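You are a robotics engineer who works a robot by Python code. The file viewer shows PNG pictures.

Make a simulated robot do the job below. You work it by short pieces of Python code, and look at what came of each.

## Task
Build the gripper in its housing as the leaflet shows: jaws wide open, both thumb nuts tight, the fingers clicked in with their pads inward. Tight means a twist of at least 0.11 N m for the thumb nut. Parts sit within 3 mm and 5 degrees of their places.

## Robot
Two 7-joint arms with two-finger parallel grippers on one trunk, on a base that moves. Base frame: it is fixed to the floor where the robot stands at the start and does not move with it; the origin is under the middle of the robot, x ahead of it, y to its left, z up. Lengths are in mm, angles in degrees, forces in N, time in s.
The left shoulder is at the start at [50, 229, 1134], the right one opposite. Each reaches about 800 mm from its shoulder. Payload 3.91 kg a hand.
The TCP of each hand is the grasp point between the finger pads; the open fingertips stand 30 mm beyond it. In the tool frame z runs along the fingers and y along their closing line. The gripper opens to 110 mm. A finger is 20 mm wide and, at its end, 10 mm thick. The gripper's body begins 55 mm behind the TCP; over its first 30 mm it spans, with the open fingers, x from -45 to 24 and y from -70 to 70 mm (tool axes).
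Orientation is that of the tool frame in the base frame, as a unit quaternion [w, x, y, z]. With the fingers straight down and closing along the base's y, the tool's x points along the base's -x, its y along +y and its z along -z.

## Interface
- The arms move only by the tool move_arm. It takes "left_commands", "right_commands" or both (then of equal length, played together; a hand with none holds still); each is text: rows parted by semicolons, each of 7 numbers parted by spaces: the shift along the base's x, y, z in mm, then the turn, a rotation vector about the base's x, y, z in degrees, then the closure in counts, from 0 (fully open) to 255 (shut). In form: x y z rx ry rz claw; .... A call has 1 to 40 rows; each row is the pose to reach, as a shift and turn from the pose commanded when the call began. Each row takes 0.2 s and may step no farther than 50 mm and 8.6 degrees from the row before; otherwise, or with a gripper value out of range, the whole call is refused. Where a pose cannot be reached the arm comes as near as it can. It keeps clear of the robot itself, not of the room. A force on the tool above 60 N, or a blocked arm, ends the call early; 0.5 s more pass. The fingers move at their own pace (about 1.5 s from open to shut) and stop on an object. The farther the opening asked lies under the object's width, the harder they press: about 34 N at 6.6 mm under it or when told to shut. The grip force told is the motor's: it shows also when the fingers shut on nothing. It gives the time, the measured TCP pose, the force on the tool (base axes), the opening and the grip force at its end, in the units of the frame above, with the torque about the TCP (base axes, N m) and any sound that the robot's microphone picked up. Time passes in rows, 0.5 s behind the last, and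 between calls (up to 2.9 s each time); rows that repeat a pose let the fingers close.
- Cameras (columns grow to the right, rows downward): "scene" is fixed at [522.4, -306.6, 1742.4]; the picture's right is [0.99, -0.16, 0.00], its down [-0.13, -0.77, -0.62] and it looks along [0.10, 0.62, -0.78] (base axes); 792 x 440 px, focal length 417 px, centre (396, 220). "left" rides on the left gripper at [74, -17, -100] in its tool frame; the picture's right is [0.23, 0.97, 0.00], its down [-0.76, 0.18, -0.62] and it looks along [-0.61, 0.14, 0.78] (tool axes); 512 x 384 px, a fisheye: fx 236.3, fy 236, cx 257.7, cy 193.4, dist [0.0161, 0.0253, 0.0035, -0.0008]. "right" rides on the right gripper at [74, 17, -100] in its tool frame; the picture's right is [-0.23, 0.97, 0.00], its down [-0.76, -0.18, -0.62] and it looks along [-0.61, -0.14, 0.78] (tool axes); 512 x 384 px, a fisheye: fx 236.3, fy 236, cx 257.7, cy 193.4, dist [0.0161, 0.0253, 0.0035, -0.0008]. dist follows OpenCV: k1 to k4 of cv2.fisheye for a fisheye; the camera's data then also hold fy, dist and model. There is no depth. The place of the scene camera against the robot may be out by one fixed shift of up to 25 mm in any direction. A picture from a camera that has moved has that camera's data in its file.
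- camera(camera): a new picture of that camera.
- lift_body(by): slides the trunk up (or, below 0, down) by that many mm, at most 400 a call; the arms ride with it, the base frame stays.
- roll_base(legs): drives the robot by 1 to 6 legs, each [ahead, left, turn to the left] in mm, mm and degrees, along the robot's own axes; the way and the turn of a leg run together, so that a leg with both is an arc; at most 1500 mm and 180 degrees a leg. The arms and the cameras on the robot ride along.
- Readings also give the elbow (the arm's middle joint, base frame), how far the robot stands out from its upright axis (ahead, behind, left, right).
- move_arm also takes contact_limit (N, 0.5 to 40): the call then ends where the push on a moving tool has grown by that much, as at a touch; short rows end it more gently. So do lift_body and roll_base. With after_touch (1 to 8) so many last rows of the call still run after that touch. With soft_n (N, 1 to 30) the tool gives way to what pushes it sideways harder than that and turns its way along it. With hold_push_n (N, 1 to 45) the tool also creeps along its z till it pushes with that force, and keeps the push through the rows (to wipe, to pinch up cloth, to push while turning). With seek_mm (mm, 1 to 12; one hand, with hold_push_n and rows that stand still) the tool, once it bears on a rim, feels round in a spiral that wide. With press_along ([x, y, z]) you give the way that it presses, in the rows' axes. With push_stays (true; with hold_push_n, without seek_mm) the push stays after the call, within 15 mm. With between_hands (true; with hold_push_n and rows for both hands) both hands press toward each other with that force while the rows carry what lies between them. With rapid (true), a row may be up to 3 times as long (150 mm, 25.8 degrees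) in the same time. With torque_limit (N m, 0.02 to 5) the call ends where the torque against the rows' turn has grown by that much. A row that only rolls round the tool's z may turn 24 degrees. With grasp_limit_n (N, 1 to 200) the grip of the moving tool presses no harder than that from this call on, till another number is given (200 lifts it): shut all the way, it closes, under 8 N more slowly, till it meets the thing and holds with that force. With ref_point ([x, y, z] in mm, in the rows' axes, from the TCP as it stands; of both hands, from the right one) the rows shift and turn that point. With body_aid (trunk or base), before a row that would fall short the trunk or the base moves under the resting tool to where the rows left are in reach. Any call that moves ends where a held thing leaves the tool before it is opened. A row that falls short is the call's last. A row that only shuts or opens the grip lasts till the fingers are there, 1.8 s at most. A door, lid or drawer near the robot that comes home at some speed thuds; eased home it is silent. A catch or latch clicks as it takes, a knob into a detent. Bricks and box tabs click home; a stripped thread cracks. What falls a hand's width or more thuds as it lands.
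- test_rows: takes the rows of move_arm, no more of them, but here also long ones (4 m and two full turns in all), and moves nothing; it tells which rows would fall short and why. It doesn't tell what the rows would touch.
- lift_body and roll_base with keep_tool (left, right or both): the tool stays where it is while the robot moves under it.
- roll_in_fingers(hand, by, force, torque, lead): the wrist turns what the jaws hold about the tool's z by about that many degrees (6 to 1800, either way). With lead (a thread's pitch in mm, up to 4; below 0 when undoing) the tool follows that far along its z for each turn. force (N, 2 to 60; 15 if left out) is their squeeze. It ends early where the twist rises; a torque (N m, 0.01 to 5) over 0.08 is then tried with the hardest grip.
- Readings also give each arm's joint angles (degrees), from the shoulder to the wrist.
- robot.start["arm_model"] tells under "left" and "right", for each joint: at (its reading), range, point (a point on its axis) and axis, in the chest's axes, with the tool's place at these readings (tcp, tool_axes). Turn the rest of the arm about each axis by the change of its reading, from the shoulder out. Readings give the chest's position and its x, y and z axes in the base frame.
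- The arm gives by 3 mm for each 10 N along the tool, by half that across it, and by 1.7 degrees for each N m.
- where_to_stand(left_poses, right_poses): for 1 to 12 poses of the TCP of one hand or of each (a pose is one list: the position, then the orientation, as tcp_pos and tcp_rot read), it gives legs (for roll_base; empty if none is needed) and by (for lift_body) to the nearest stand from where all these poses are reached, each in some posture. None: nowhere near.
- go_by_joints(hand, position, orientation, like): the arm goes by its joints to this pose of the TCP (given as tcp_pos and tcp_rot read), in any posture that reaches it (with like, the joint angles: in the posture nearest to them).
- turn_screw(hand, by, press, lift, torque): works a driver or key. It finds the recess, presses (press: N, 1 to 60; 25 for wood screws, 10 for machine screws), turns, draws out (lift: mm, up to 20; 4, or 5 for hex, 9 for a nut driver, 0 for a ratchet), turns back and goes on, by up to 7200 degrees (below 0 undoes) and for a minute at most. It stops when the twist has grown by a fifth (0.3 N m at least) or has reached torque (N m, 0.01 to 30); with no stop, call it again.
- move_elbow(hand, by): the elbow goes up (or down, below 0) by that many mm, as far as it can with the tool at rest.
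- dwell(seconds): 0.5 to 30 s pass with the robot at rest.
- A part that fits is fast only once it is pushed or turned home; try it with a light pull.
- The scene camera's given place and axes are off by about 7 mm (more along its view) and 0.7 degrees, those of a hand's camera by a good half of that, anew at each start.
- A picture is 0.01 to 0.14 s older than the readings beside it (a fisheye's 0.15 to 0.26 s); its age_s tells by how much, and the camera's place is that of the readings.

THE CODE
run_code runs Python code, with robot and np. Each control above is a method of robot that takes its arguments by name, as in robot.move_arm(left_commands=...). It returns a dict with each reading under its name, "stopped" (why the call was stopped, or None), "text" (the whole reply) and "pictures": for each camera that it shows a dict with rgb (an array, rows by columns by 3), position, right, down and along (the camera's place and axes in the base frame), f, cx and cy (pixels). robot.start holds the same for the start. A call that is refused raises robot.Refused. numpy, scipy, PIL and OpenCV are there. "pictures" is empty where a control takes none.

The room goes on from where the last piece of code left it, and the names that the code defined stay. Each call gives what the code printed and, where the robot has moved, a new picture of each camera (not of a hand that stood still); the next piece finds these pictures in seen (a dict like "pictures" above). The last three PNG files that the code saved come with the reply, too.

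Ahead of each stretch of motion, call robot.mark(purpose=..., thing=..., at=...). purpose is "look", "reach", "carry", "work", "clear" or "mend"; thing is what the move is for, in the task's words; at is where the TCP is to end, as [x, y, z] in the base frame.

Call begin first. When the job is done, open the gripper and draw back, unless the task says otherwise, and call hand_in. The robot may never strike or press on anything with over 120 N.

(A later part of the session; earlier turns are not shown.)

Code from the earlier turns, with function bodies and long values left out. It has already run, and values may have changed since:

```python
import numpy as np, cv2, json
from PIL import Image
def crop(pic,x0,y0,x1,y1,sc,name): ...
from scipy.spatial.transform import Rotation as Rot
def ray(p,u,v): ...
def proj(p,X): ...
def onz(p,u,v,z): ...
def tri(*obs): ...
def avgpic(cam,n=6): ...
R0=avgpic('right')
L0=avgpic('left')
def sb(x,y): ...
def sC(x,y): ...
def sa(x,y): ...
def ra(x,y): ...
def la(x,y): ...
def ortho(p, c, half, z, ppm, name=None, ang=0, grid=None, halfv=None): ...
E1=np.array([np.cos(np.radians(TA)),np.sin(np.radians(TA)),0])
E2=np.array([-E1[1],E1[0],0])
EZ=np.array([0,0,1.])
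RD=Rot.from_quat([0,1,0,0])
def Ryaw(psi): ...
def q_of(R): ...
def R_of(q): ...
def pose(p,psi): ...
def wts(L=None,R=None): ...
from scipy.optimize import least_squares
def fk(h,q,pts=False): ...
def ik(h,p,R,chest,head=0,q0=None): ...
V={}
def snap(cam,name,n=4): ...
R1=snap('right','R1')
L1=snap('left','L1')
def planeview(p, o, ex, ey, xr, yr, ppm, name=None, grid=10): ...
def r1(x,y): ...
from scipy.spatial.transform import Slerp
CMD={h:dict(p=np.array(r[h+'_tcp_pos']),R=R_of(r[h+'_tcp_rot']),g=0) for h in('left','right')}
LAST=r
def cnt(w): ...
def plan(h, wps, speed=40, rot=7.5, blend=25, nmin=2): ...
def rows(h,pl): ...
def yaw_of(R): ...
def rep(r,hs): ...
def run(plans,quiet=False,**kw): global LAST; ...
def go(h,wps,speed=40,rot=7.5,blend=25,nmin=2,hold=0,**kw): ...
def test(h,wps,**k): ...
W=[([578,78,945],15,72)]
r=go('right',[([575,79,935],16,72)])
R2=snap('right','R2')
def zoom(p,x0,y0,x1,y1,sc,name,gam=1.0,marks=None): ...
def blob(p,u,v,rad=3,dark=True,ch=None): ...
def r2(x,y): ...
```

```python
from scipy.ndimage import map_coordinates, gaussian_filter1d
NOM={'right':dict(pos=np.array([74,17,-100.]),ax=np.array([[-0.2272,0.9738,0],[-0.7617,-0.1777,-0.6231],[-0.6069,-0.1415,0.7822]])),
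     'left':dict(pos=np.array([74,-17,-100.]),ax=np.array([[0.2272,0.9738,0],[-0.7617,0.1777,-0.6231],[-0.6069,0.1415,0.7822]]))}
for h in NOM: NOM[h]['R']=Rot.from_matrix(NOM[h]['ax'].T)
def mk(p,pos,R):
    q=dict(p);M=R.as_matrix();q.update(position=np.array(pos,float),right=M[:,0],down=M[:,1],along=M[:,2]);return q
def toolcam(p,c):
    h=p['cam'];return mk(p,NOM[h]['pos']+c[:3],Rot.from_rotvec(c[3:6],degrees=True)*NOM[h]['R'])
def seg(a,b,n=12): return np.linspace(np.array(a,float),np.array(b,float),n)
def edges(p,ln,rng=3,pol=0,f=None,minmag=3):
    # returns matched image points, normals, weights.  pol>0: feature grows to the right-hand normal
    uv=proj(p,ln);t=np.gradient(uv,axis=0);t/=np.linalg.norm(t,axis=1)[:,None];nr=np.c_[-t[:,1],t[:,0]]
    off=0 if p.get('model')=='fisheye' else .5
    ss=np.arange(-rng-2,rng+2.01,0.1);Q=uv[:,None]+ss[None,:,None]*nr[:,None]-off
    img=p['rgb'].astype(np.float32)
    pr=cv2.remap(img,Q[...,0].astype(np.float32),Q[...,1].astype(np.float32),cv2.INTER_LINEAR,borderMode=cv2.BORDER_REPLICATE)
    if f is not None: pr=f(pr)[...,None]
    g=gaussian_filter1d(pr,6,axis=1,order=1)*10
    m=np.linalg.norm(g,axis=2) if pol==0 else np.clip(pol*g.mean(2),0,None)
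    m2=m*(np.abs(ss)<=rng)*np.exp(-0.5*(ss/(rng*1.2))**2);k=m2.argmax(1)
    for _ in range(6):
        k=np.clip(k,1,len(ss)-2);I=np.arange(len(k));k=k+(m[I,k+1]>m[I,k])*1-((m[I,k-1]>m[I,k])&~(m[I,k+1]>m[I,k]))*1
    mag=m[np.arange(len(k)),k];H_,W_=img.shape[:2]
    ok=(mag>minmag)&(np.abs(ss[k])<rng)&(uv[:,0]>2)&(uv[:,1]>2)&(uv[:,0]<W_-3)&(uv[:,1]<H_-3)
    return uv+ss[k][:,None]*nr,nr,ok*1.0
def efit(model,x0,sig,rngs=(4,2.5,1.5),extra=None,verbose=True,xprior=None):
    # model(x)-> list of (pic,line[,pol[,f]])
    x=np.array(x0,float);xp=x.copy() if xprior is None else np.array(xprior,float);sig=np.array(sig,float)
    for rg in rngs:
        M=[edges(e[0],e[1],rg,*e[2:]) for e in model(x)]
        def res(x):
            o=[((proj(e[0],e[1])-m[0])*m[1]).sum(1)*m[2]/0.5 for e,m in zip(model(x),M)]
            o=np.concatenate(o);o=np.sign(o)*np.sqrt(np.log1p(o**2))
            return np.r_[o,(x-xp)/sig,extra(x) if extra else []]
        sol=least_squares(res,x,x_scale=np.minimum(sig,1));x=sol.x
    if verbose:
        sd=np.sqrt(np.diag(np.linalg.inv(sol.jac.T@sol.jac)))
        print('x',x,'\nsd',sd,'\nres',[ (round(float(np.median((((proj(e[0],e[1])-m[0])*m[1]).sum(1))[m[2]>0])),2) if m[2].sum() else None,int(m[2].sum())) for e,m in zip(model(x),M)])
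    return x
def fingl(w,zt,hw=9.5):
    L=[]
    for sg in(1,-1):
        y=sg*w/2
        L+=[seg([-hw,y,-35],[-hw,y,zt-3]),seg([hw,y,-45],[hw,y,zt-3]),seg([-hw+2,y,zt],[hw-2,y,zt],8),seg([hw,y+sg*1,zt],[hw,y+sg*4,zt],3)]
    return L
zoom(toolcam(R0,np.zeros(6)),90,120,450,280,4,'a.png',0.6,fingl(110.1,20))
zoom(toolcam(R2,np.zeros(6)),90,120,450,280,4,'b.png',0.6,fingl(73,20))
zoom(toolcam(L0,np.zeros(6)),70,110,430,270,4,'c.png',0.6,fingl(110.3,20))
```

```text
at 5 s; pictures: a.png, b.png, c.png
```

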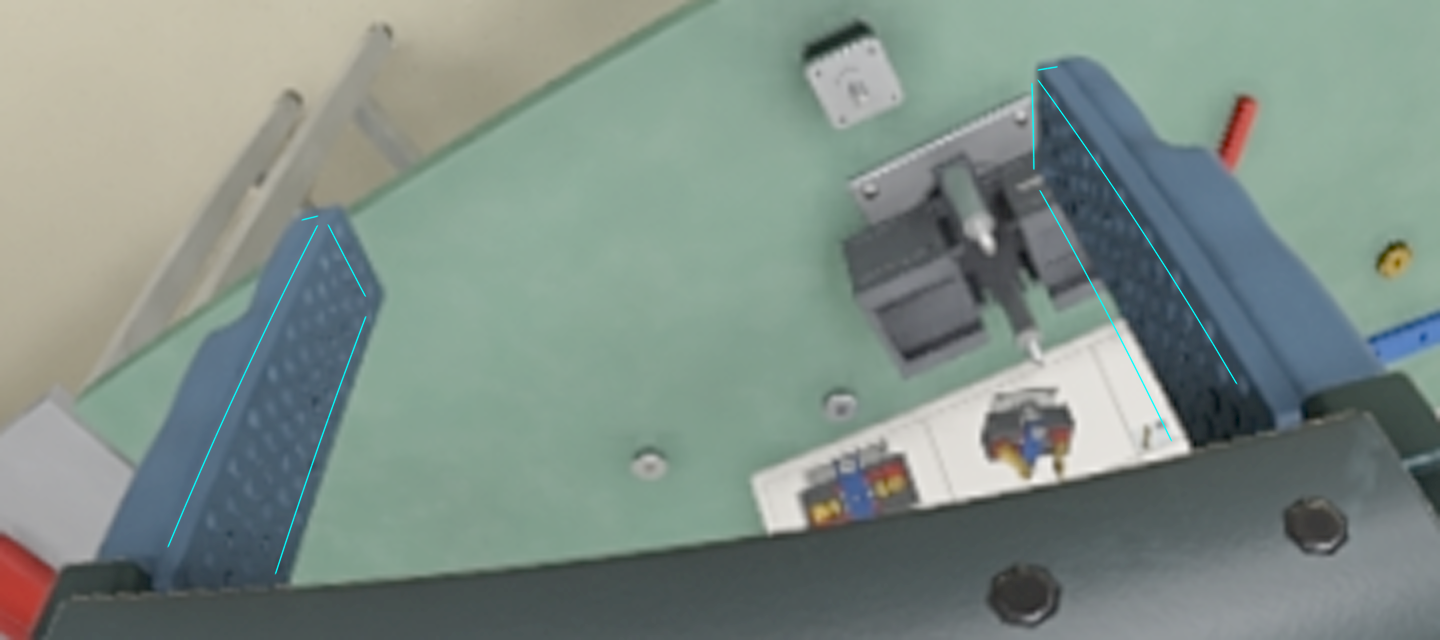

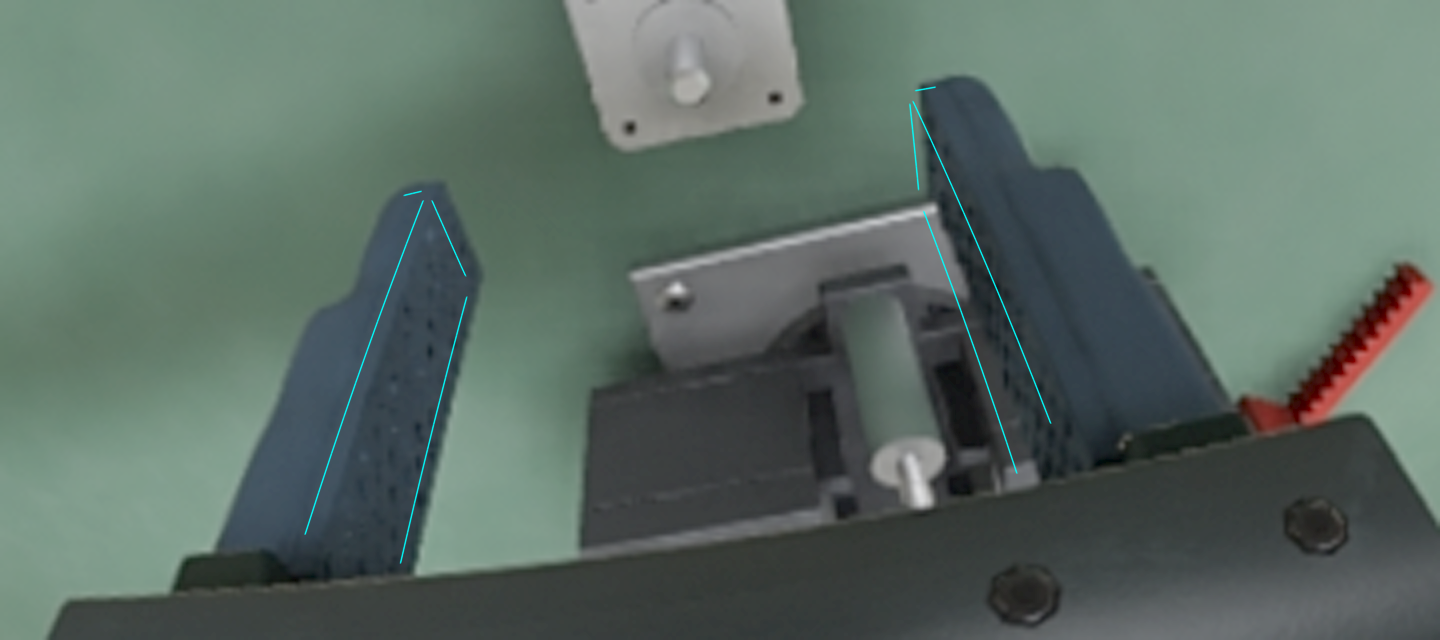

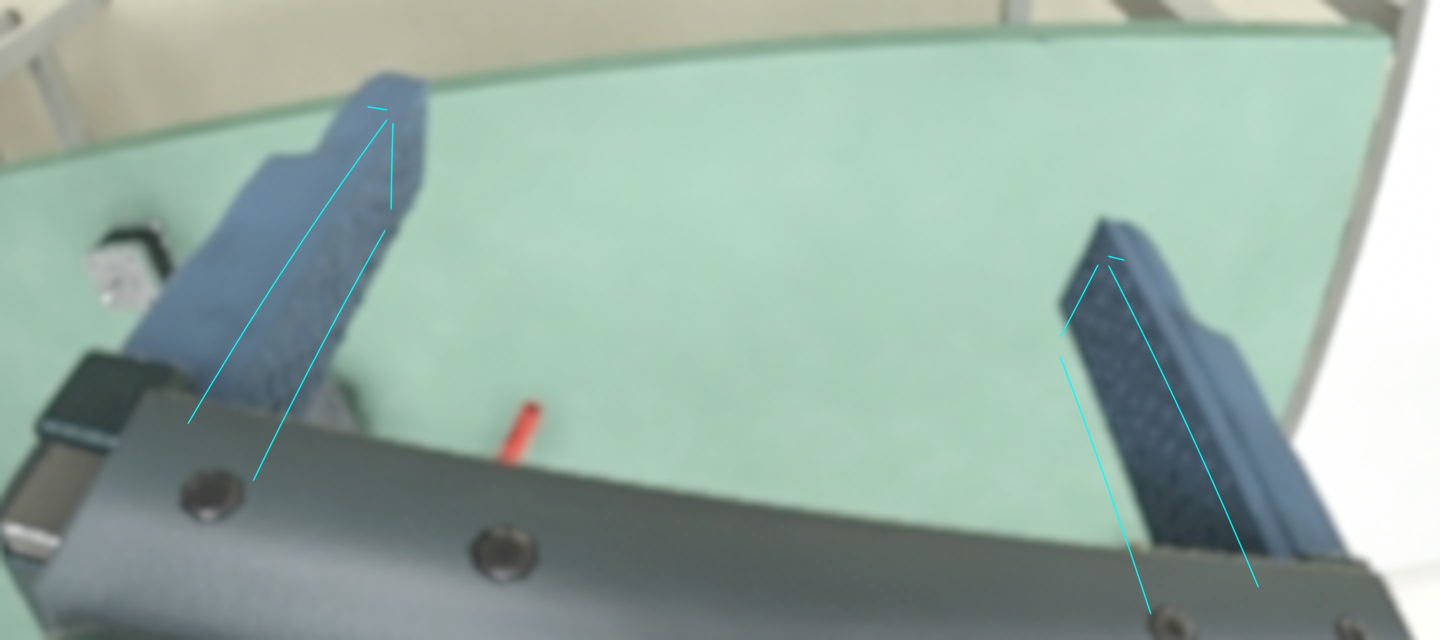

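```python
def fl2(w,zt,hw):
    L=[]
    for sg in(1,-1):
        y=sg*w/2
        L+=[seg([-hw,y,-28],[-hw,y,zt-3],20),seg([hw,y,-38],[hw,y,zt-3],12),seg([-hw+2,y,zt],[hw-2,y,zt],10),seg([hw,y+sg*1,zt],[hw,y+sg*3.5,zt],4)]
    return L
def zc(x,y,x0,y0,sc): return np.array([x0+x/sc-.5,y0+y/sc-.5])
cor=[(R0,0,110.1,[zc(1036,66,90,120,4),zc(1040,163,90,120,4),zc(342,208,90,120,4),zc(385,292,90,120,4)]),
     (R2,0,73.0,[zc(919,83,90,120,4),zc(930,192,90,120,4),zc(443,182,90,120,4),zc(483,274,90,120,4)]),
     (L0,1,110.3,[zc(429,78,70,110,4),zc(424,183,70,110,4),zc(1102,217,70,110,4),zc(1058,305,70,110,4)])]
def cres(x):
    o=[]
    for p,i,w,uv in cor:
        zt,hw,dw=x[12:15];y=(w+dw)/2
        o.append((proj(toolcam(p,x[6*i:6*i+6]),[[hw,y,zt],[-hw,y,zt],[hw,-y,zt],[-hw,-y,zt]])-uv).ravel()/0.6)
    return np.concatenate(o)
x0=np.r_[np.zeros(12),22,10,0];sig=np.r_[[3]*3,[.35]*3,[3]*3,[.35]*3,6,.5,1]
x1=least_squares(lambda x:np.r_[cres(x),(x-x0)/sig],x0).x;print(x1,cres(x1))
def fm(x):
    return [(toolcam(p,x[6*i:6*i+6]),ln) for p,i,w in((R0,0,110.1),(R1,0,110.1),(R2,0,73),(L0,1,110.2),(L1,1,110.2)) for ln in fl2(w+x[14],x[12],x[13])]
xf=efit(fm,x1,sig,(2,1.5),extra=cres,xprior=x0)
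```

```text
[ -34.36  -10.36  186.16   -0.94    0.78   -0.32  139.13  -65.44 -219.09   -1.41    4.79   -2.39  153.74    5.36  -45.47] [  12.16   -4.47   10.66    1.53  -10.73    0.35   -8.89    4.38  -30.76    4.29  -28.88    5.11   29.09   -8.39   28.17   -4.01  160.66   50.24
  160.4    13.38 -166.89  -18.56 -150.51  -48.09]
x [ -34.47  -10.38  186.2    -0.75    1.06   -0.52  139.26  -65.52 -219.33   -1.4     4.81   -2.4   154.27    5.3   -45.23] 
sd [0.19 0.15 2.54 0.08 0.13 0.11 2.37 2.23 2.8  0.26 0.25 0.32 2.55 0.05 0.19] 
res [(0.44, 6), (0.29, 1), (-0.68, 8), (-0.31, 2), (0.37, 2), (-0.08, 2), (-0.32, 6), (0.89, 3), (0.09, 5), (0.39, 1), (-1.08, 7), (-0.36, 2), (0.52, 2), (0.07, 2), (-0.28, 7), (-1.11, 3), (-0.16, 4), (None, 0), (None, 0), (None, 0), (-0.6, 2), (0.04, 2), (None, 0), (None, 0), (None, 0), (None, 0), (None, 0), (None, 0), (None, 0), (None, 0), (None, 0), (None, 0), (None, 0), (None, 0), (None, 0), (None, 0), (None, 0), (None, 0), (None, 0), (None, 0)]
at 5 s; pictures: none, as the robot has not moved
```

```python
u=cor[2][3];cor[2]=(L0,1,110.3,[u[2],u[3],u[0],u[1]])
x1=least_squares(lambda x:np.r_[cres(x),(x-x0)/sig],x0).x;print(x1,cres(x1))
xf=efit(fm,x1,sig,(2,1.5),extra=cres,xprior=x0)
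a=zoom(toolcam(R2,xf[:6]),90,120,450,280,4,None,0.6,fl2(73+xf[14],xf[12],xf[13]))
b=zoom(toolcam(L0,xf[6:12]),70,110,430,270,4,None,0.6,fl2(110.2+xf[14],xf[12],xf[13]))
Image.fromarray(np.vstack([a,b])).save('a.png')
```

```text
[ 0.91 -1.72  2.72 -0.04  0.02  0.16 -0.96 -2.37 -3.89 -0.   -0.06  0.12 26.66  9.31  0.74] [ 0.51 -0.98 -0.1   2.19 -0.44 -0.66  0.2   0.8  -0.39  0.41 -0.64 -1.53  0.38 -0.16  0.41 -0.08 -0.1   0.53  0.34 -0.26 -0.15  0.3  -0.19 -0.48]
x [ 1.65 -2.63  2.36 -0.32  0.21 -0.19  0.08 -3.26 -3.54 -0.31 -0.1   0.17 28.36  9.69  1.78] 
sd [0.25 0.22 2.   0.06 0.1  0.07 0.29 0.29 1.99 0.08 0.12 0.09 2.02 0.04 0.26] 
res [(0.12, 20), (-0.19, 11), (0.08, 10), (-0.11, 4), (-0.03, 20), (0.18, 11), (-0.13, 10), (0.06, 4), (-0.05, 20), (-0.1, 12), (-0.01, 10), (-0.26, 4), (-0.12, 20), (0.1, 12), (-0.08, 10), (0.01, 4), (0.18, 20), (-0.55, 10), (0.13, 10), (-0.18, 4), (0.04, 20), (0.07, 10), (0.02, 10), (-0.0, 4), (-0.05, 20), (0.04, 12), (0.08, 10), (-0.34, 4), (-0.05, 19), (0.06, 10), (0.01, 10), (0.05, 4), (-0.01, 20), (0.04, 12), (0.18, 10), (-0.24, 4), (-0.05, 20), (0.0, 11), (0.0, 10), (0.1, 4)]
at 5 s; pictures: a.png
```

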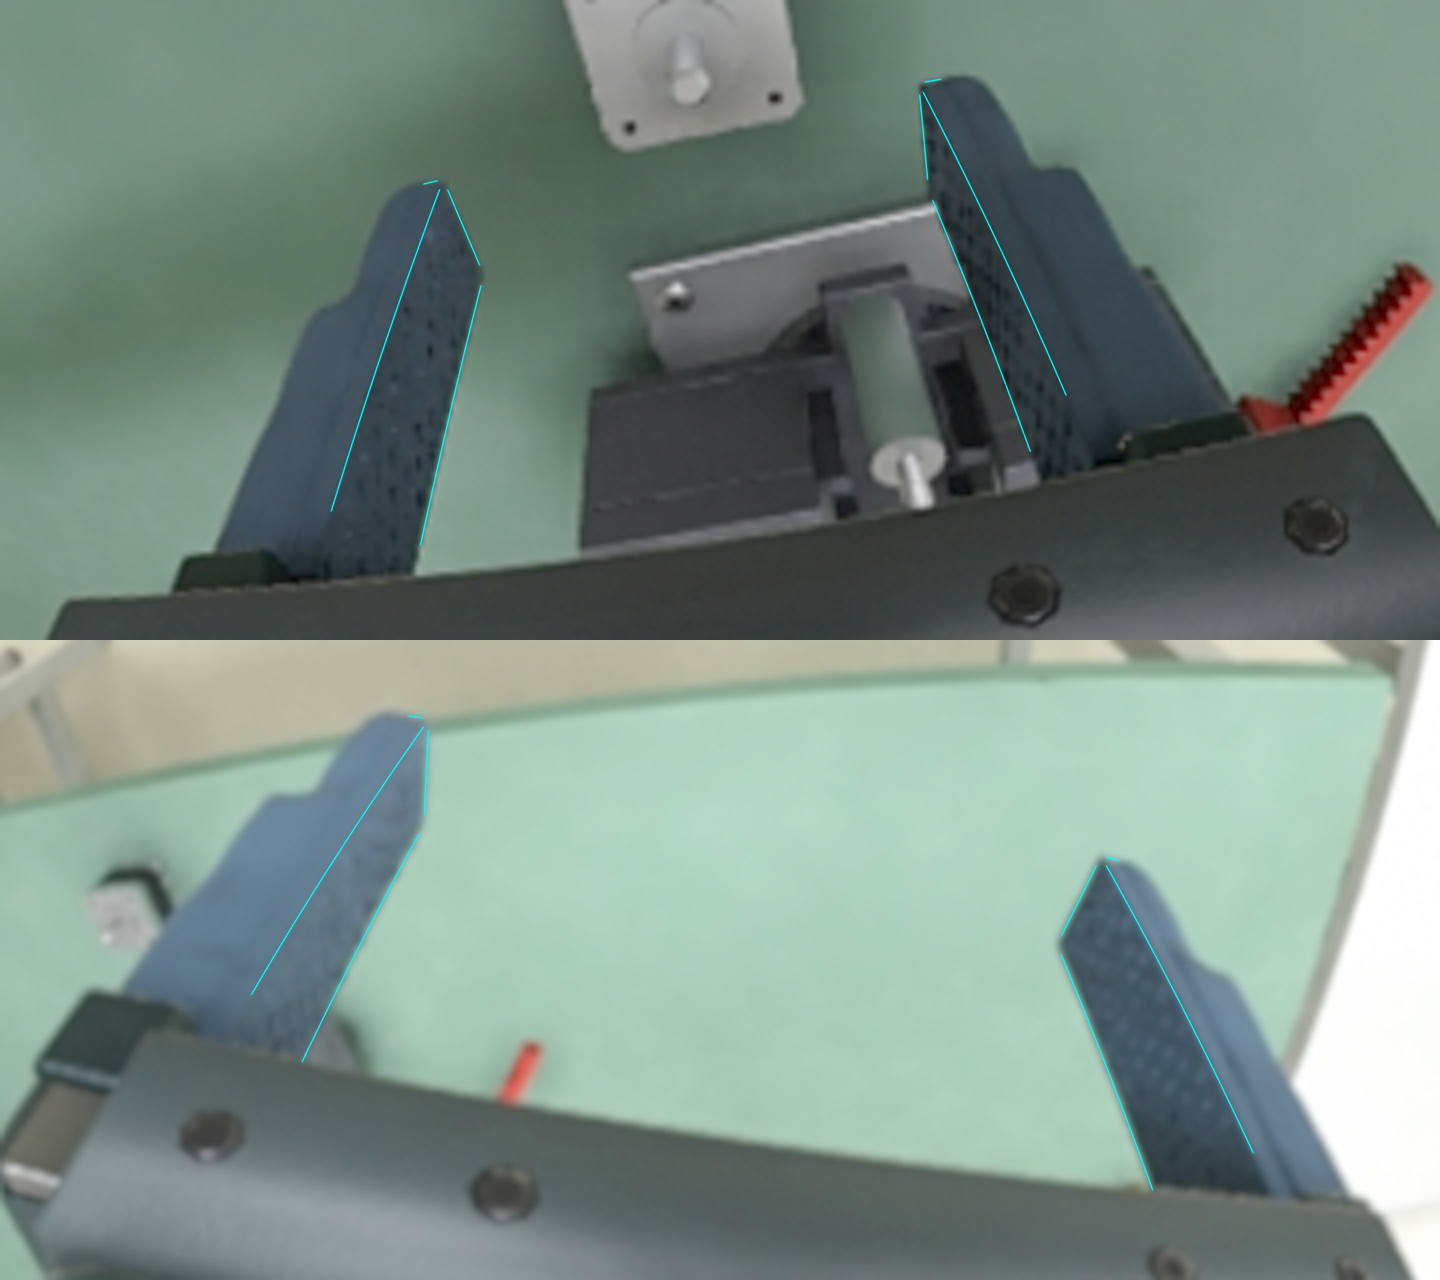

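```python
ZT=29.5
CF={'right':xf[:6]+[0,0,ZT-xf[12],0,0,0],'left':xf[6:12]+[0,0,ZT-xf[12],0,0,0],'scene':np.zeros(6)}
CAL={k:v.copy() for k,v in CF.items()}
DV={}
def camR(p): return Rot.from_matrix(np.array([p['right'],p['down'],p['along']]).T)
def toolpose(p,dv=None):
    h=p['cam'];Rt=camR(p)*NOM[h]['R'].inv();T=p['position']-Rt.apply(NOM[h]['pos'])
    if dv is not None: T=T+dv[:3];Rt=Rot.from_rotvec(dv[3:6],degrees=True)*Rt
    return T,Rt
def cal(n,c=None,dv=None):
    p=V[n];h=p['cam'];c=CAL[h] if c is None else c
    if h=='scene': return mk(p,p['position']+c[:3],Rot.from_rotvec(c[3:],degrees=True)*camR(p))
    T,Rt=toolpose(p,DV.get(n) if dv is None else dv)
    return mk(p,T+Rt.apply(NOM[h]['pos']+c[:3]),Rt*Rot.from_rotvec(c[3:],degrees=True)*NOM[h]['R'])
OBS={}
def nm(p): return [k for k,v in V.items() if v is p][0]
def add(n,*obs):
    for p,u,v in obs: OBS.setdefault(n,{})[nm(p)]=(u,v)
FP=np.array([[x,y,z] for x in(-10,10) for y in(-45,45) for z in(ZT,-10)])
def BA(pr=True):
    vs=sorted({v for o in OBS.values() for v in o if V[v]['cam']!='scene'});ps=[n for n in OBS if len(OBS[n])>1];cs=['right','left','scene']
    X0=np.array([tri(*[(cal(v),*uv) for v,uv in OBS[n].items()])[0] for n in ps])
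    x0=np.r_[np.concatenate([CAL[c] for c in cs]),np.concatenate([DV.get(v,np.zeros(6)) for v in vs]),X0.ravel()]
    allv=sorted({v for n in ps for v in OBS[n]});idx={v:[i for i,n in enumerate(ps) if v in OBS[n]] for v in allv};UV={v:np.array([OBS[ps[i]][v] for i in idx[v]]) for v in allv}
    f0={h:proj(toolcam(V[h[0].upper()+'0'],CF[h]),FP) for h in cs[:2]}
    def res(x,det=False):
        C=dict(zip(cs,x[:18].reshape(3,6)));D=dict(zip(vs,x[18:18+6*len(vs)].reshape(-1,6)));X=x[18+6*len(vs):].reshape(-1,3)
        e={v:proj(cal(v,C[V[v]['cam']],D.get(v)),X[idx[v]])-UV[v] for v in allv}
        if det: return C,D,X,e
        o=np.concatenate([a.ravel() for a in e.values()])/0.3;o=np.sign(o)*np.sqrt(4*np.log1p(o**2/4))
        return np.r_[o,np.concatenate([d/[.5,.5,.5,.12,.12,.12] for d in D.values()]),C['scene']/[15,15,15,.7,.7,.7],
            np.concatenate([np.r_[(proj(toolcam(V[h[0].upper()+'0'],C[h]),FP)-f0[h]).ravel()/0.6,C[h][3:]/0.4] for h in cs[:2]])]
    sol=least_squares(res,x0,method='lm');C,D,X,e=res(sol.x,True);CAL.update(C);DV.update(D);PT.update(zip(ps,X))
    if pr:
        for c in cs: print(c,C[c])
        for v in allv: print(v,D.get(v),'rms',np.sqrt((e[v]**2).mean()).round(2),[(ps[i],a.round(1)) for i,a in zip(idx[v],e[v]) if np.abs(a).max()>0.8])
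        for n in ps: print(n,PT[n],len(OBS[n]),end=' | ')
PT={}
def l1(x,y): return (L1,*proj(L1,[740+220-y/2.5,590+260-x/2.5,835]))
def r1b(x,y): return (R1,185+x/6-.5,80+y/6-.5)
def r1c(x,y): return (R1,185+x/11-.5,20+y/11-.5)
def r2b(x,y): return (R2,230+x/9-.5,165+y/9-.5)
add('mh1',sb(110,627),ra(390,213),blob(*r2(660,493),3.5),blob(*r1(212,58),2))
add('mh2',sb(183,596),ra(419,271),blob(*r2(692,650),3.5),blob(*r1(276,156),2))
add('mh3',sb(217,664),ra(352,300),blob(*r2(529,684),3.5),blob(*r1(175,223),2))
add('mh4',sb(142,698),ra(323,242),blob(*r2(485,533),3.5),blob(*r1(111,129),2))
add('nut1',blob(*sb(848,652),2.5),blob(*ra(351,660),2),blob(*r1b(169,386),2.5))
add('nut2',blob(*sb(1066,1034),2.5),blob(*ra(112,733),2),blob(R1,161.5,167,2))
add('pin',sC(669,631),ra(1045,477),blob(*l1(880,403),3),blob(R1,405.5,96.5,2.5))
add('brC',sC(818,529),ra(1080,572),blob(*l1(737,179),3),blob(R1,422,130,2.5))
add('brL',sC(781,468),ra(1134,551),blob(*l1(621,196),3),blob(R1,437,125.5,2))
add('brR',ra(1020,590),blob(*l1(853,159),3),blob(R1,406,135,2))
add('sock1',sb(405,156),blob(*r1(1117,471),4.5,ch=0),blob(L1,117,120.5,3.5,ch=0))
add('sock2',sC(113,369),blob(*l1(317,1033),4,ch=0))
add('studN',sb(337,410),ra(538,465),r1c(398,368));add('studF',sb(553,310),ra(600,603),r1c(760,872))
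add('postN',sb(335,442),r1c(424,350),r2b(783,636),ra(524,436));add('postF',sb(543,343),r1c(760,861),ra(587,577))
add('plNR',sb(372,673),ra(360,378),r1c(150,455),r2b(156,214));add('plNL',sb(220,425),r1c(740,70))
add('hNR',sb(465,602),r1c(45,695),ra(369,517));add('hFR',sb(636,515),r1c(318,1057),ra(432,622));add('hNL',sb(256,273),r1c(916,132));add('hFL',sb(420,203),r1c(1166,555))
BA()
```

```text
right [ 2.19 -2.49  3.88 -0.2  -0.08 -0.25]
left [ 0.38 -3.02 -2.25 -0.2  -0.25  0.17]
scene [-10.85  -9.16   9.32   0.43  -0.52   0.11]
L1 [ 0.14 -0.01  0.03 -0.01 -0.04  0.01] rms 0.08 []
R0 [ 0.13  0.06  0.11  0.01 -0.1   0.03] rms 0.26 []
R1 [ 0.03 -0.2  -0.01 -0.07  0.02  0.04] rms 0.36 [('studF', array([0.1, 2.1]))]
R2 [-0.29  0.15 -0.14  0.01  0.05  0.01] rms 0.07 []
S0 None rms 0.17 []
mh1 [555.09  89.51 857.46] 4 | mh2 [584.75  98.   857.8 ] 4 | mh3 [593.12  68.15 858.08] 4 | mh4 [563.53  59.75 857.41] 4 | nut1 [837.1   43.34 837.37] 3 | nut2 [ 865.99 -104.85  837.24] 3 | pin [805.08 494.93 831.04] 4 | brC [897.95 552.95 831.5 ] 4 | brL [890.55 599.9  831.47] 4 | brR [905.69 505.53 830.52] 3 | sock1 [715.75 293.11 844.11] 3 | sock2 [548.72 720.31 841.02] 2 | studN [648.06 130.7  924.66] 3 | studF [738.54 161.46 922.1 ] 3 | postN [648.4  130.83 900.63] 4 | postF [738.42 160.77 901.93] 3 | plNR [654.83  68.48 828.31] 4 | plNL [615.48 185.15 825.22] 2 | hNR [682.56  58.9  899.56] 3 | hFR [753.73  82.97 899.89] 3 | hNL [632.45 208.49 902.12] 2 | hFL [703.58 232.33 900.22] 2 |
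at 5 s; pictures: none, as the robot has not moved
```

```python
planeview(toolcam(R0,CAL['right']),[10,0,0],[0,1,0],[0,0,1],(-85,85),(-60,40),8,'a.png',5)
HC=np.array([693.4,145.8,0])
def hp(a,b,z): return HC+a*E1+b*E2+z*EZ
ims=[planeview(cal('R1'),hp(0,0,z),-E2,-E1,(-85,85),(-65,65),4.5,None,10) for z in (900.5,880)]
ims2=[planeview(cal('S0'),hp(0,0,z),-E2,-E1,(-85,85),(-65,65),4.5,None,10) for z in (900.5,880)]
Image.fromarray((255*(np.vstack([np.hstack(ims),np.hstack(ims2)])/255.)**.6).astype(np.uint8)).save('b.png')
ims=[planeview(cal('R2'),hp(a,0,900),-E2,-EZ,(-45,85),(-30,85),6,None,10) for a in (-37.5,-28)]
Image.fromarray((255*(np.hstack(ims)/255.)**.5).astype(np.uint8)).save('c.png')
```

```text
at 5 s; pictures: a.png, b.png, c.png
```

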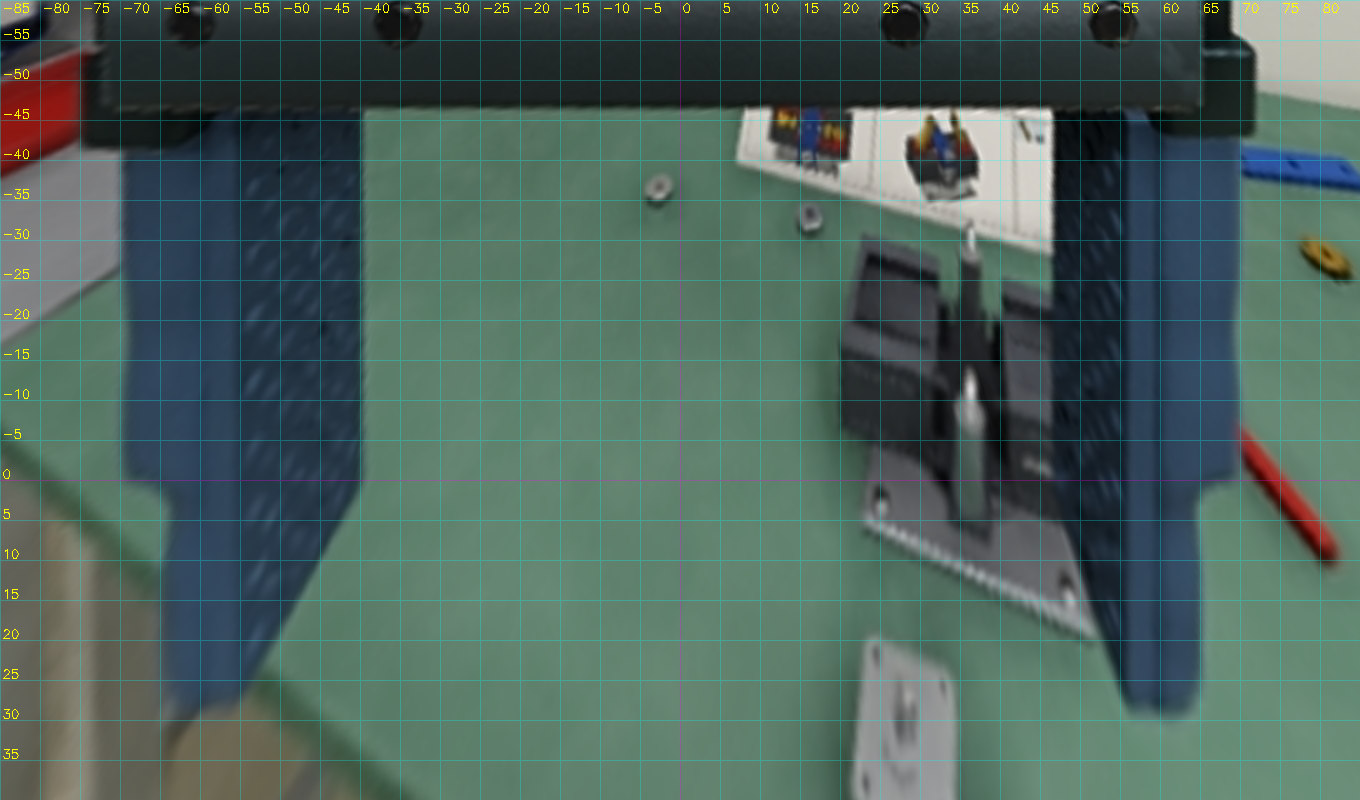

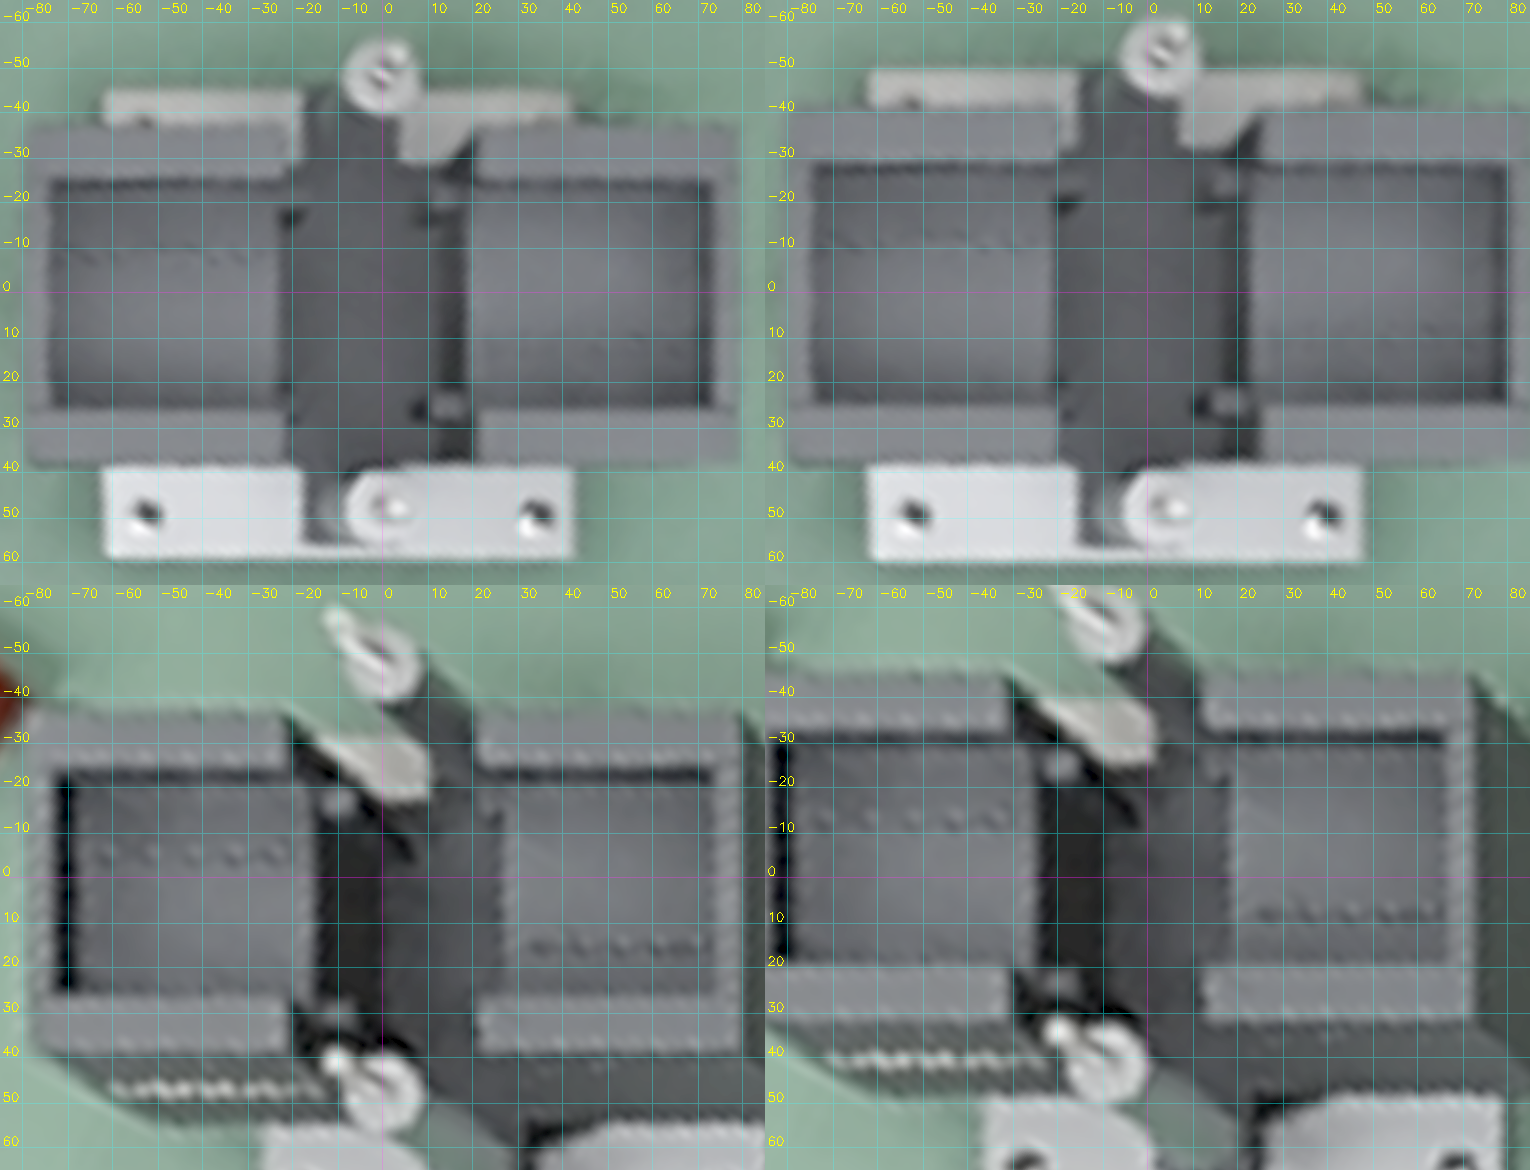

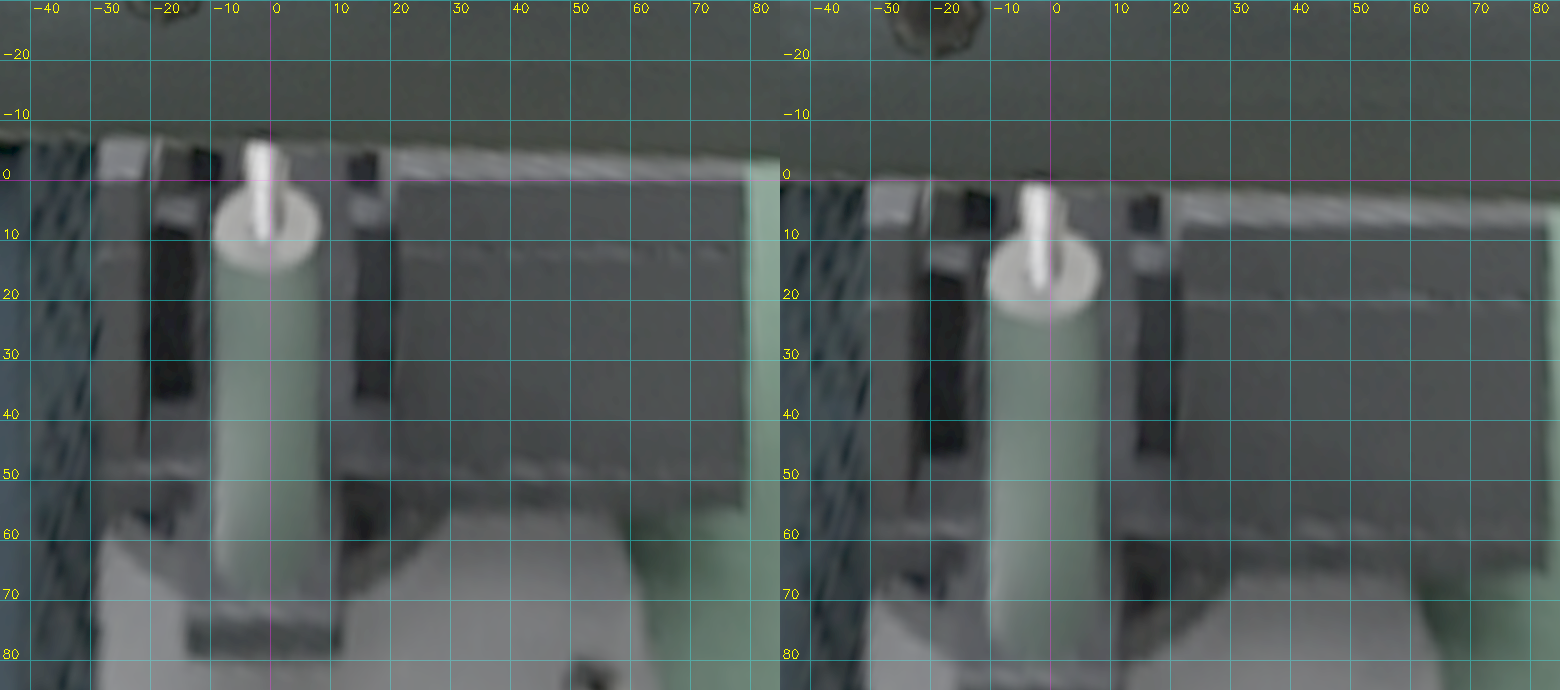

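```python
T,Rt=toolpose(R2,DV['R2']);print(T,yaw_of(Rt))
CMD['right'].update(p=T,R=Rt)
MC=np.mean([PT['mh%d'%i] for i in(1,2,3,4)],0);print(MC)
pl=plan('right',[([MC[0],MC[1],872.2],15.9,56)],speed=20)
r=run({'right':pl})
R3=snap('right','R3')
def sq(c,hw,psi,z,hb=None):
    a=np.radians(psi);e1=np.array([np.cos(a),np.sin(a),0]);e2=np.array([-e1[1],e1[0],0]);c=np.array([c[0],c[1],z]);hb=hb or hw
    K=[c+i*hw*e1+j*hb*e2 for i,j in((1,1),(-1,1),(-1,-1),(1,-1),(1,1))]
    return [seg(K[i],K[i+1]) for i in range(4)]
print(toolpose(R3)[0],yaw_of(toolpose(R3)[1]))
planeview(toolcam(R3,CAL['right']),[0,0,14.5],[0,1,0],[-1,0,0],(-45,45),(-40,40),10,'a.png',5)
```

```text
[575.01  77.99 937.33] [15.65 -0.29  0.26]
[574.12  78.85 857.68]
right tcp [574.9, 79.7, 868.6] ypr [15.87  0.34  0.05] cmd [574.12  78.85 872.2 ] [15.9  0.   0. ] 
  F [0.5, 0.6, 0.7] M [0.0, 0.02, -0.02] w 55.9 gf 0.0 q [91.0, 30.4, -107.6, 131.5, -100.4, 76.6, -93.6]
  t 6.7 stopped: None | right joints allow a turn about the tool's z of: [270.0, -80.0] | chest position: [291.6, 159.4, 1133.5]
[574.81  79.7  871.29] [15.89  0.45  0.12]
at 7 s; pictures: scene, right, a.png
```

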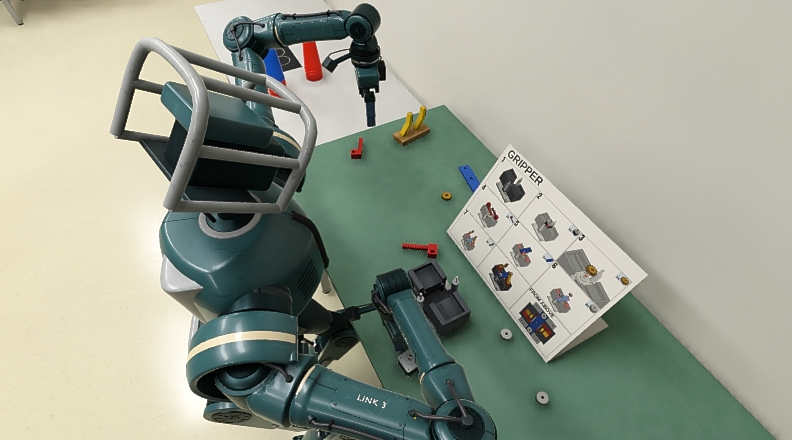

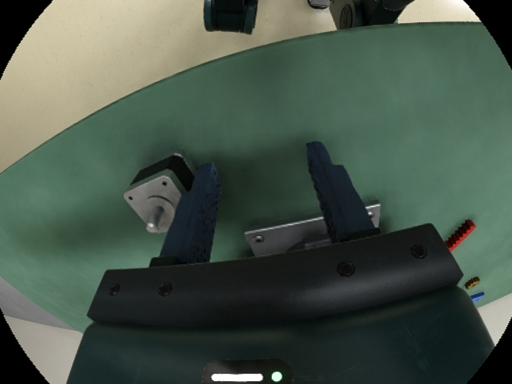

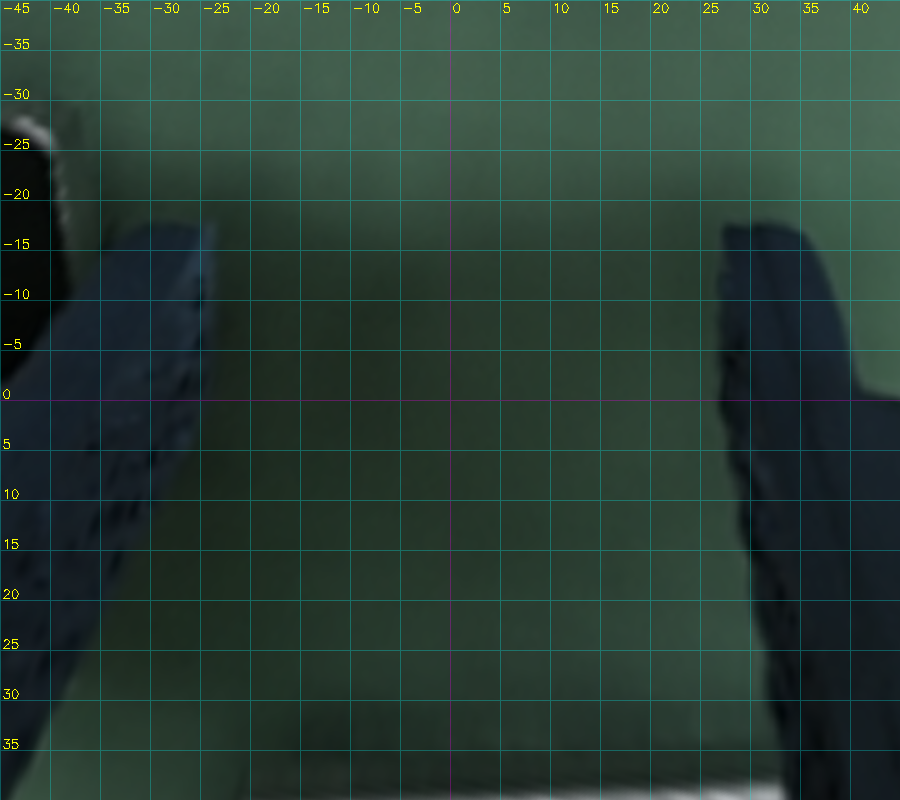

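```python
for p,R,g in pl: print(p,yaw_of(R),g)
print(r['text'])
R3b=snap('right','R3b');S3=snap('scene','S3')
print(np.abs(R3b['rgb'].astype(float)-R3['rgb']).max())
zoom(R3b,110,140,230,245,9,'a.png',0.7)
zoom(S3,340,230,560,420,5,'b.png')
zoom(R3b,235,185,500,315,5,'c.png',0.7)
```

```text
[574.93  78.06 931.9 ] [15.67 -0.27  0.24] 91.08333333333333
[574.79  78.21 921.05] [15.72 -0.22  0.19] 97.25
[574.57  78.42 904.77] [15.78 -0.15  0.13] 106.5
[574.34  78.64 888.48] [15.84 -0.07  0.06] 115.75
[574.2   78.78 877.63] [15.88 -0.02  0.02] 121.91666666666667
[574.12  78.85 872.2 ] [15.9  0.   0. ] 125.0
t: 6.7
left_tcp_pos: [589.2, 556.3, 1144.6]
left_tcp_rot: [0.001, -0.001, 1.0, 0.001]
left_wrist_force: [0.0, 1.1, -0.2]
left_moment: [0.03, 0.05, 0.0]
left_gripper_width: 110.3
left_grasp_force: 0.0
left_joint angles: [16.9, 112.7, 8.8, 115.2, 121.8, -103.0, 27.3]
left_elbow: [324.0, 674.6, 1258.4]
right_tcp_pos: [574.9, 79.7, 868.6]
right_tcp_rot: [-0.003, -0.138, 0.99, 0.0]
right_wrist_force: [0.5, 0.6, 0.7]
right_moment: [0.0, 0.02, -0.02]
right_gripper_width: 55.9
right_grasp_force: 0.0
right_joint angles: [91.0, 30.4, -107.6, 131.5, -100.4, 76.6, -93.6]
right_elbow: [620.7, -207.8, 1134.4]
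right joints allow a turn about the tool's z of: [270.0, -80.0]
trunk travel left (down, up): [-354.0, 149.0]
robot x, y, heading: [288.3, 161.7, 0.3]
stands out: [387.0, 295.0, 585.0, 434.0]
chest position: [291.6, 159.4, 1133.5]
chest axes: [[1.0, 0.003, 0.0], [-0.003, 1.0, 0.0], [0.0, 0.0, 1.0]]
5.0
at 7 s; pictures: a.png, b.png, c.png
```

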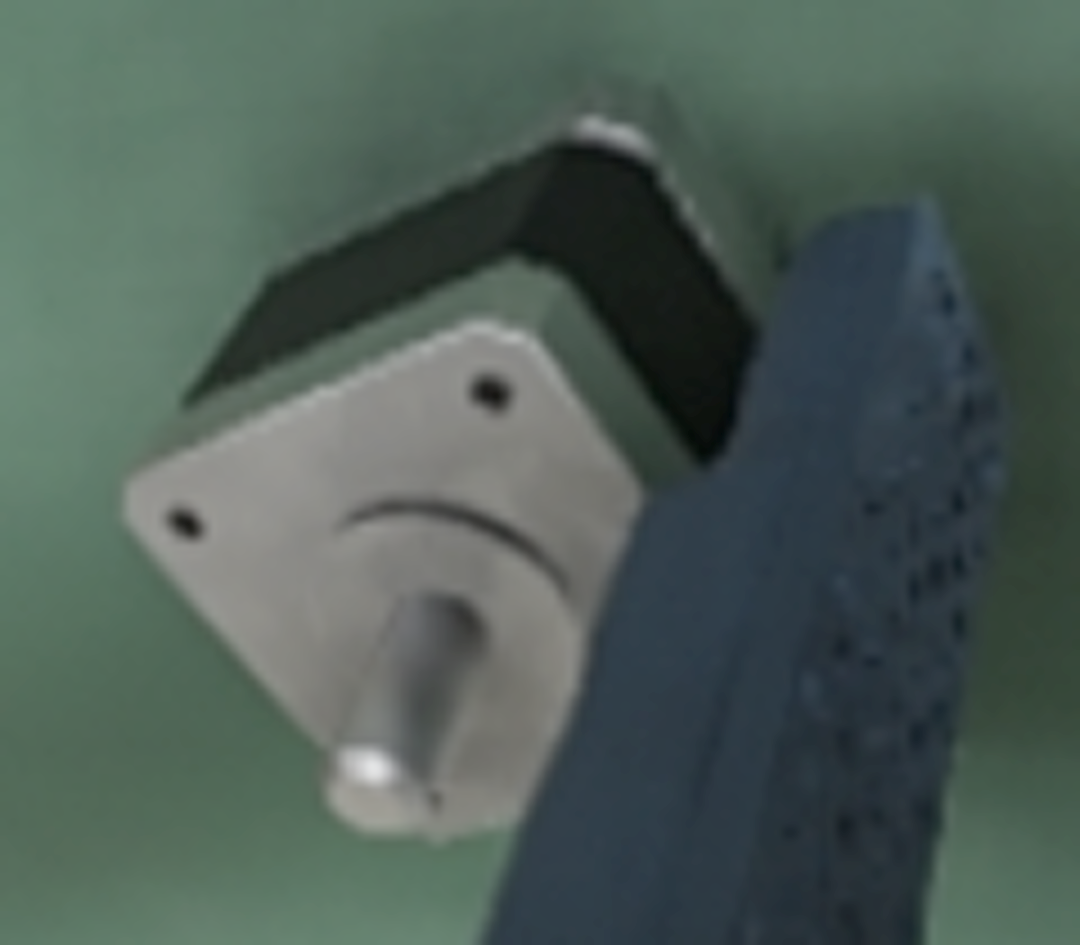

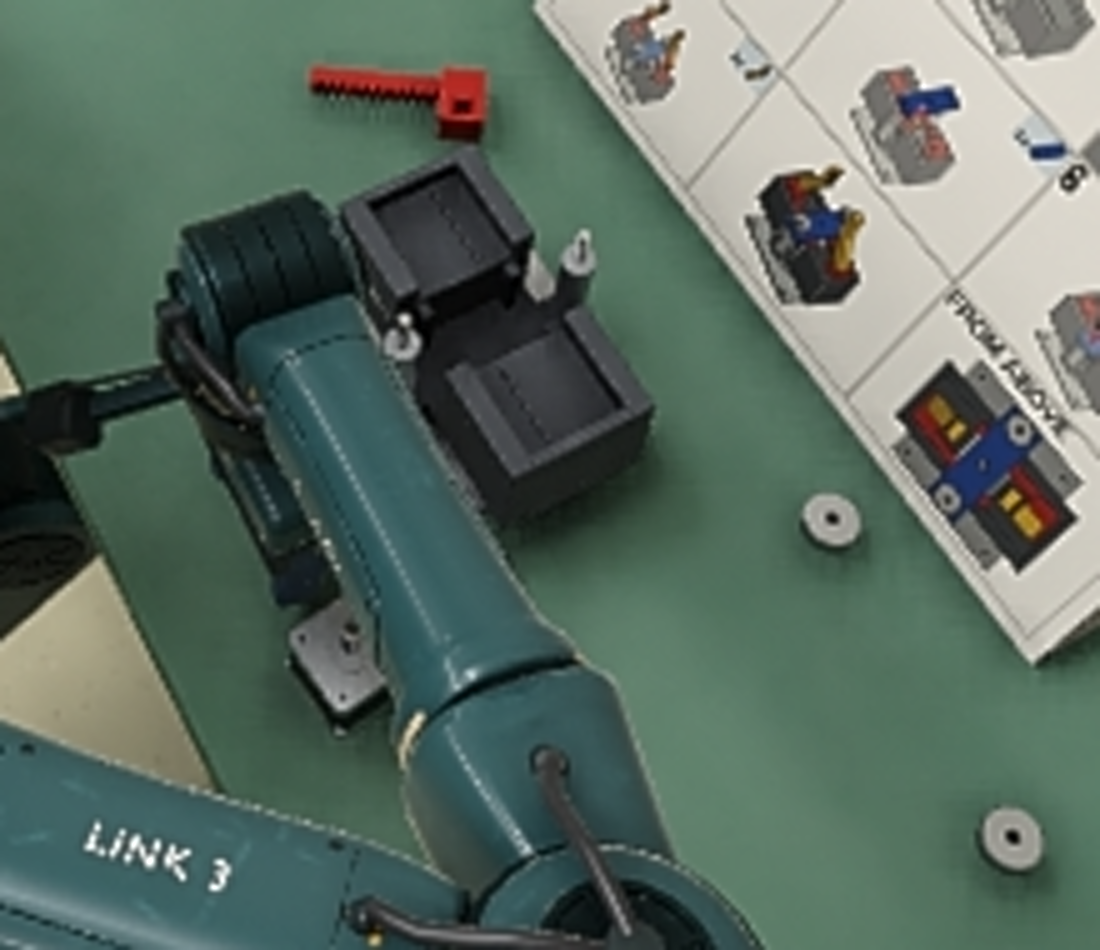

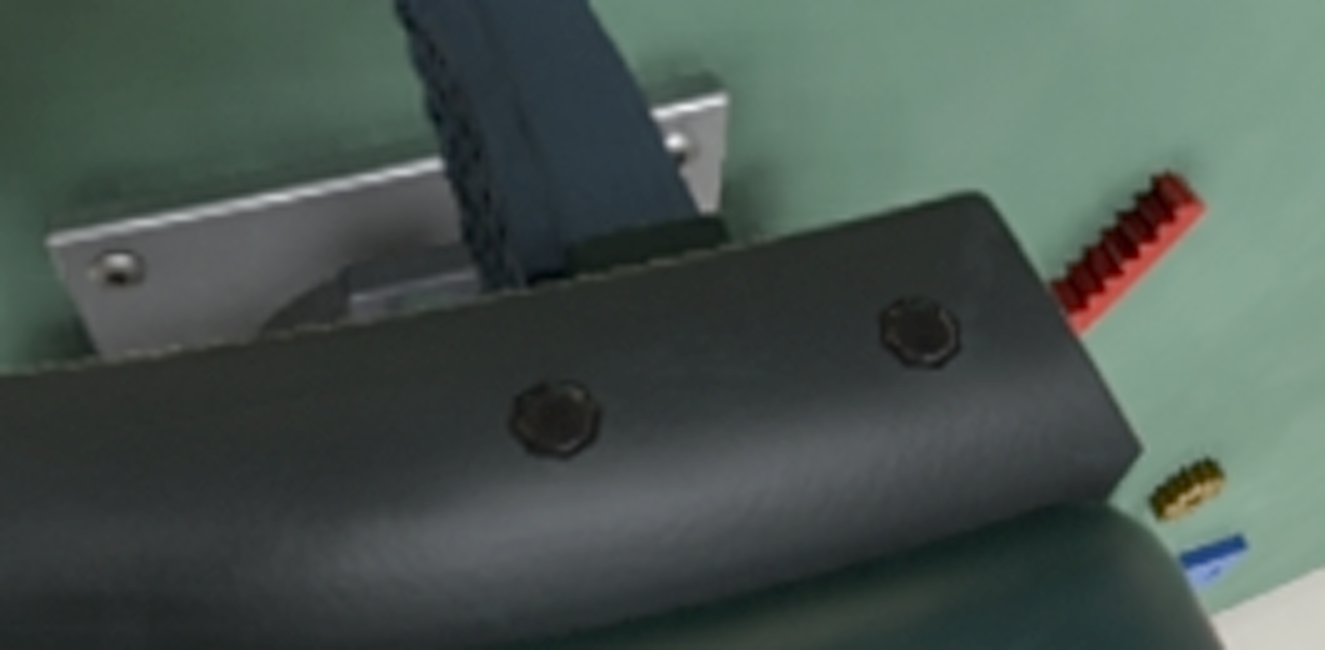

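```python
c3=cal('R3b')
a=onz(c3,*blob(R3b,*zc(490,392,110,140,9),4)[1:],857.7);b=onz(c3,*blob(R3b,*zc(185,523,110,140,9),4)[1:],857.7)
print(a,b,np.linalg.norm(a-b));e2=(a-b)/np.linalg.norm(a-b);e1=np.array([e2[1],-e2[0],0]);MC=(a+b)/2+15.5*e1;mpsi=np.degrees(np.arctan2(e1[1],e1[0]));print(MC,mpsi)
cs=cal('S3');print(onz(cs,340+302/5,230+637/5,857.7),onz(cs,340+343/5,230+697/5,857.7))
print(onz(c3,*zc(47,241,235,185,5),828.3),PT['plNR'])
planeview(c3,MC,-e2,-e1,(-35,35),(-35,35),12,'a.png',5)
```

```text
[579.72  21.12 857.7 ] [592.53  -6.32 857.7 ] 30.2851966387031
[600.17  13.96 857.7 ] 25.020759802249724
[583.04  19.49 857.7 ] [596.    -9.05 857.7 ]
[652.01  69.38 828.3 ] [654.83  68.48 828.31]
at 7 s; pictures: a.png
```

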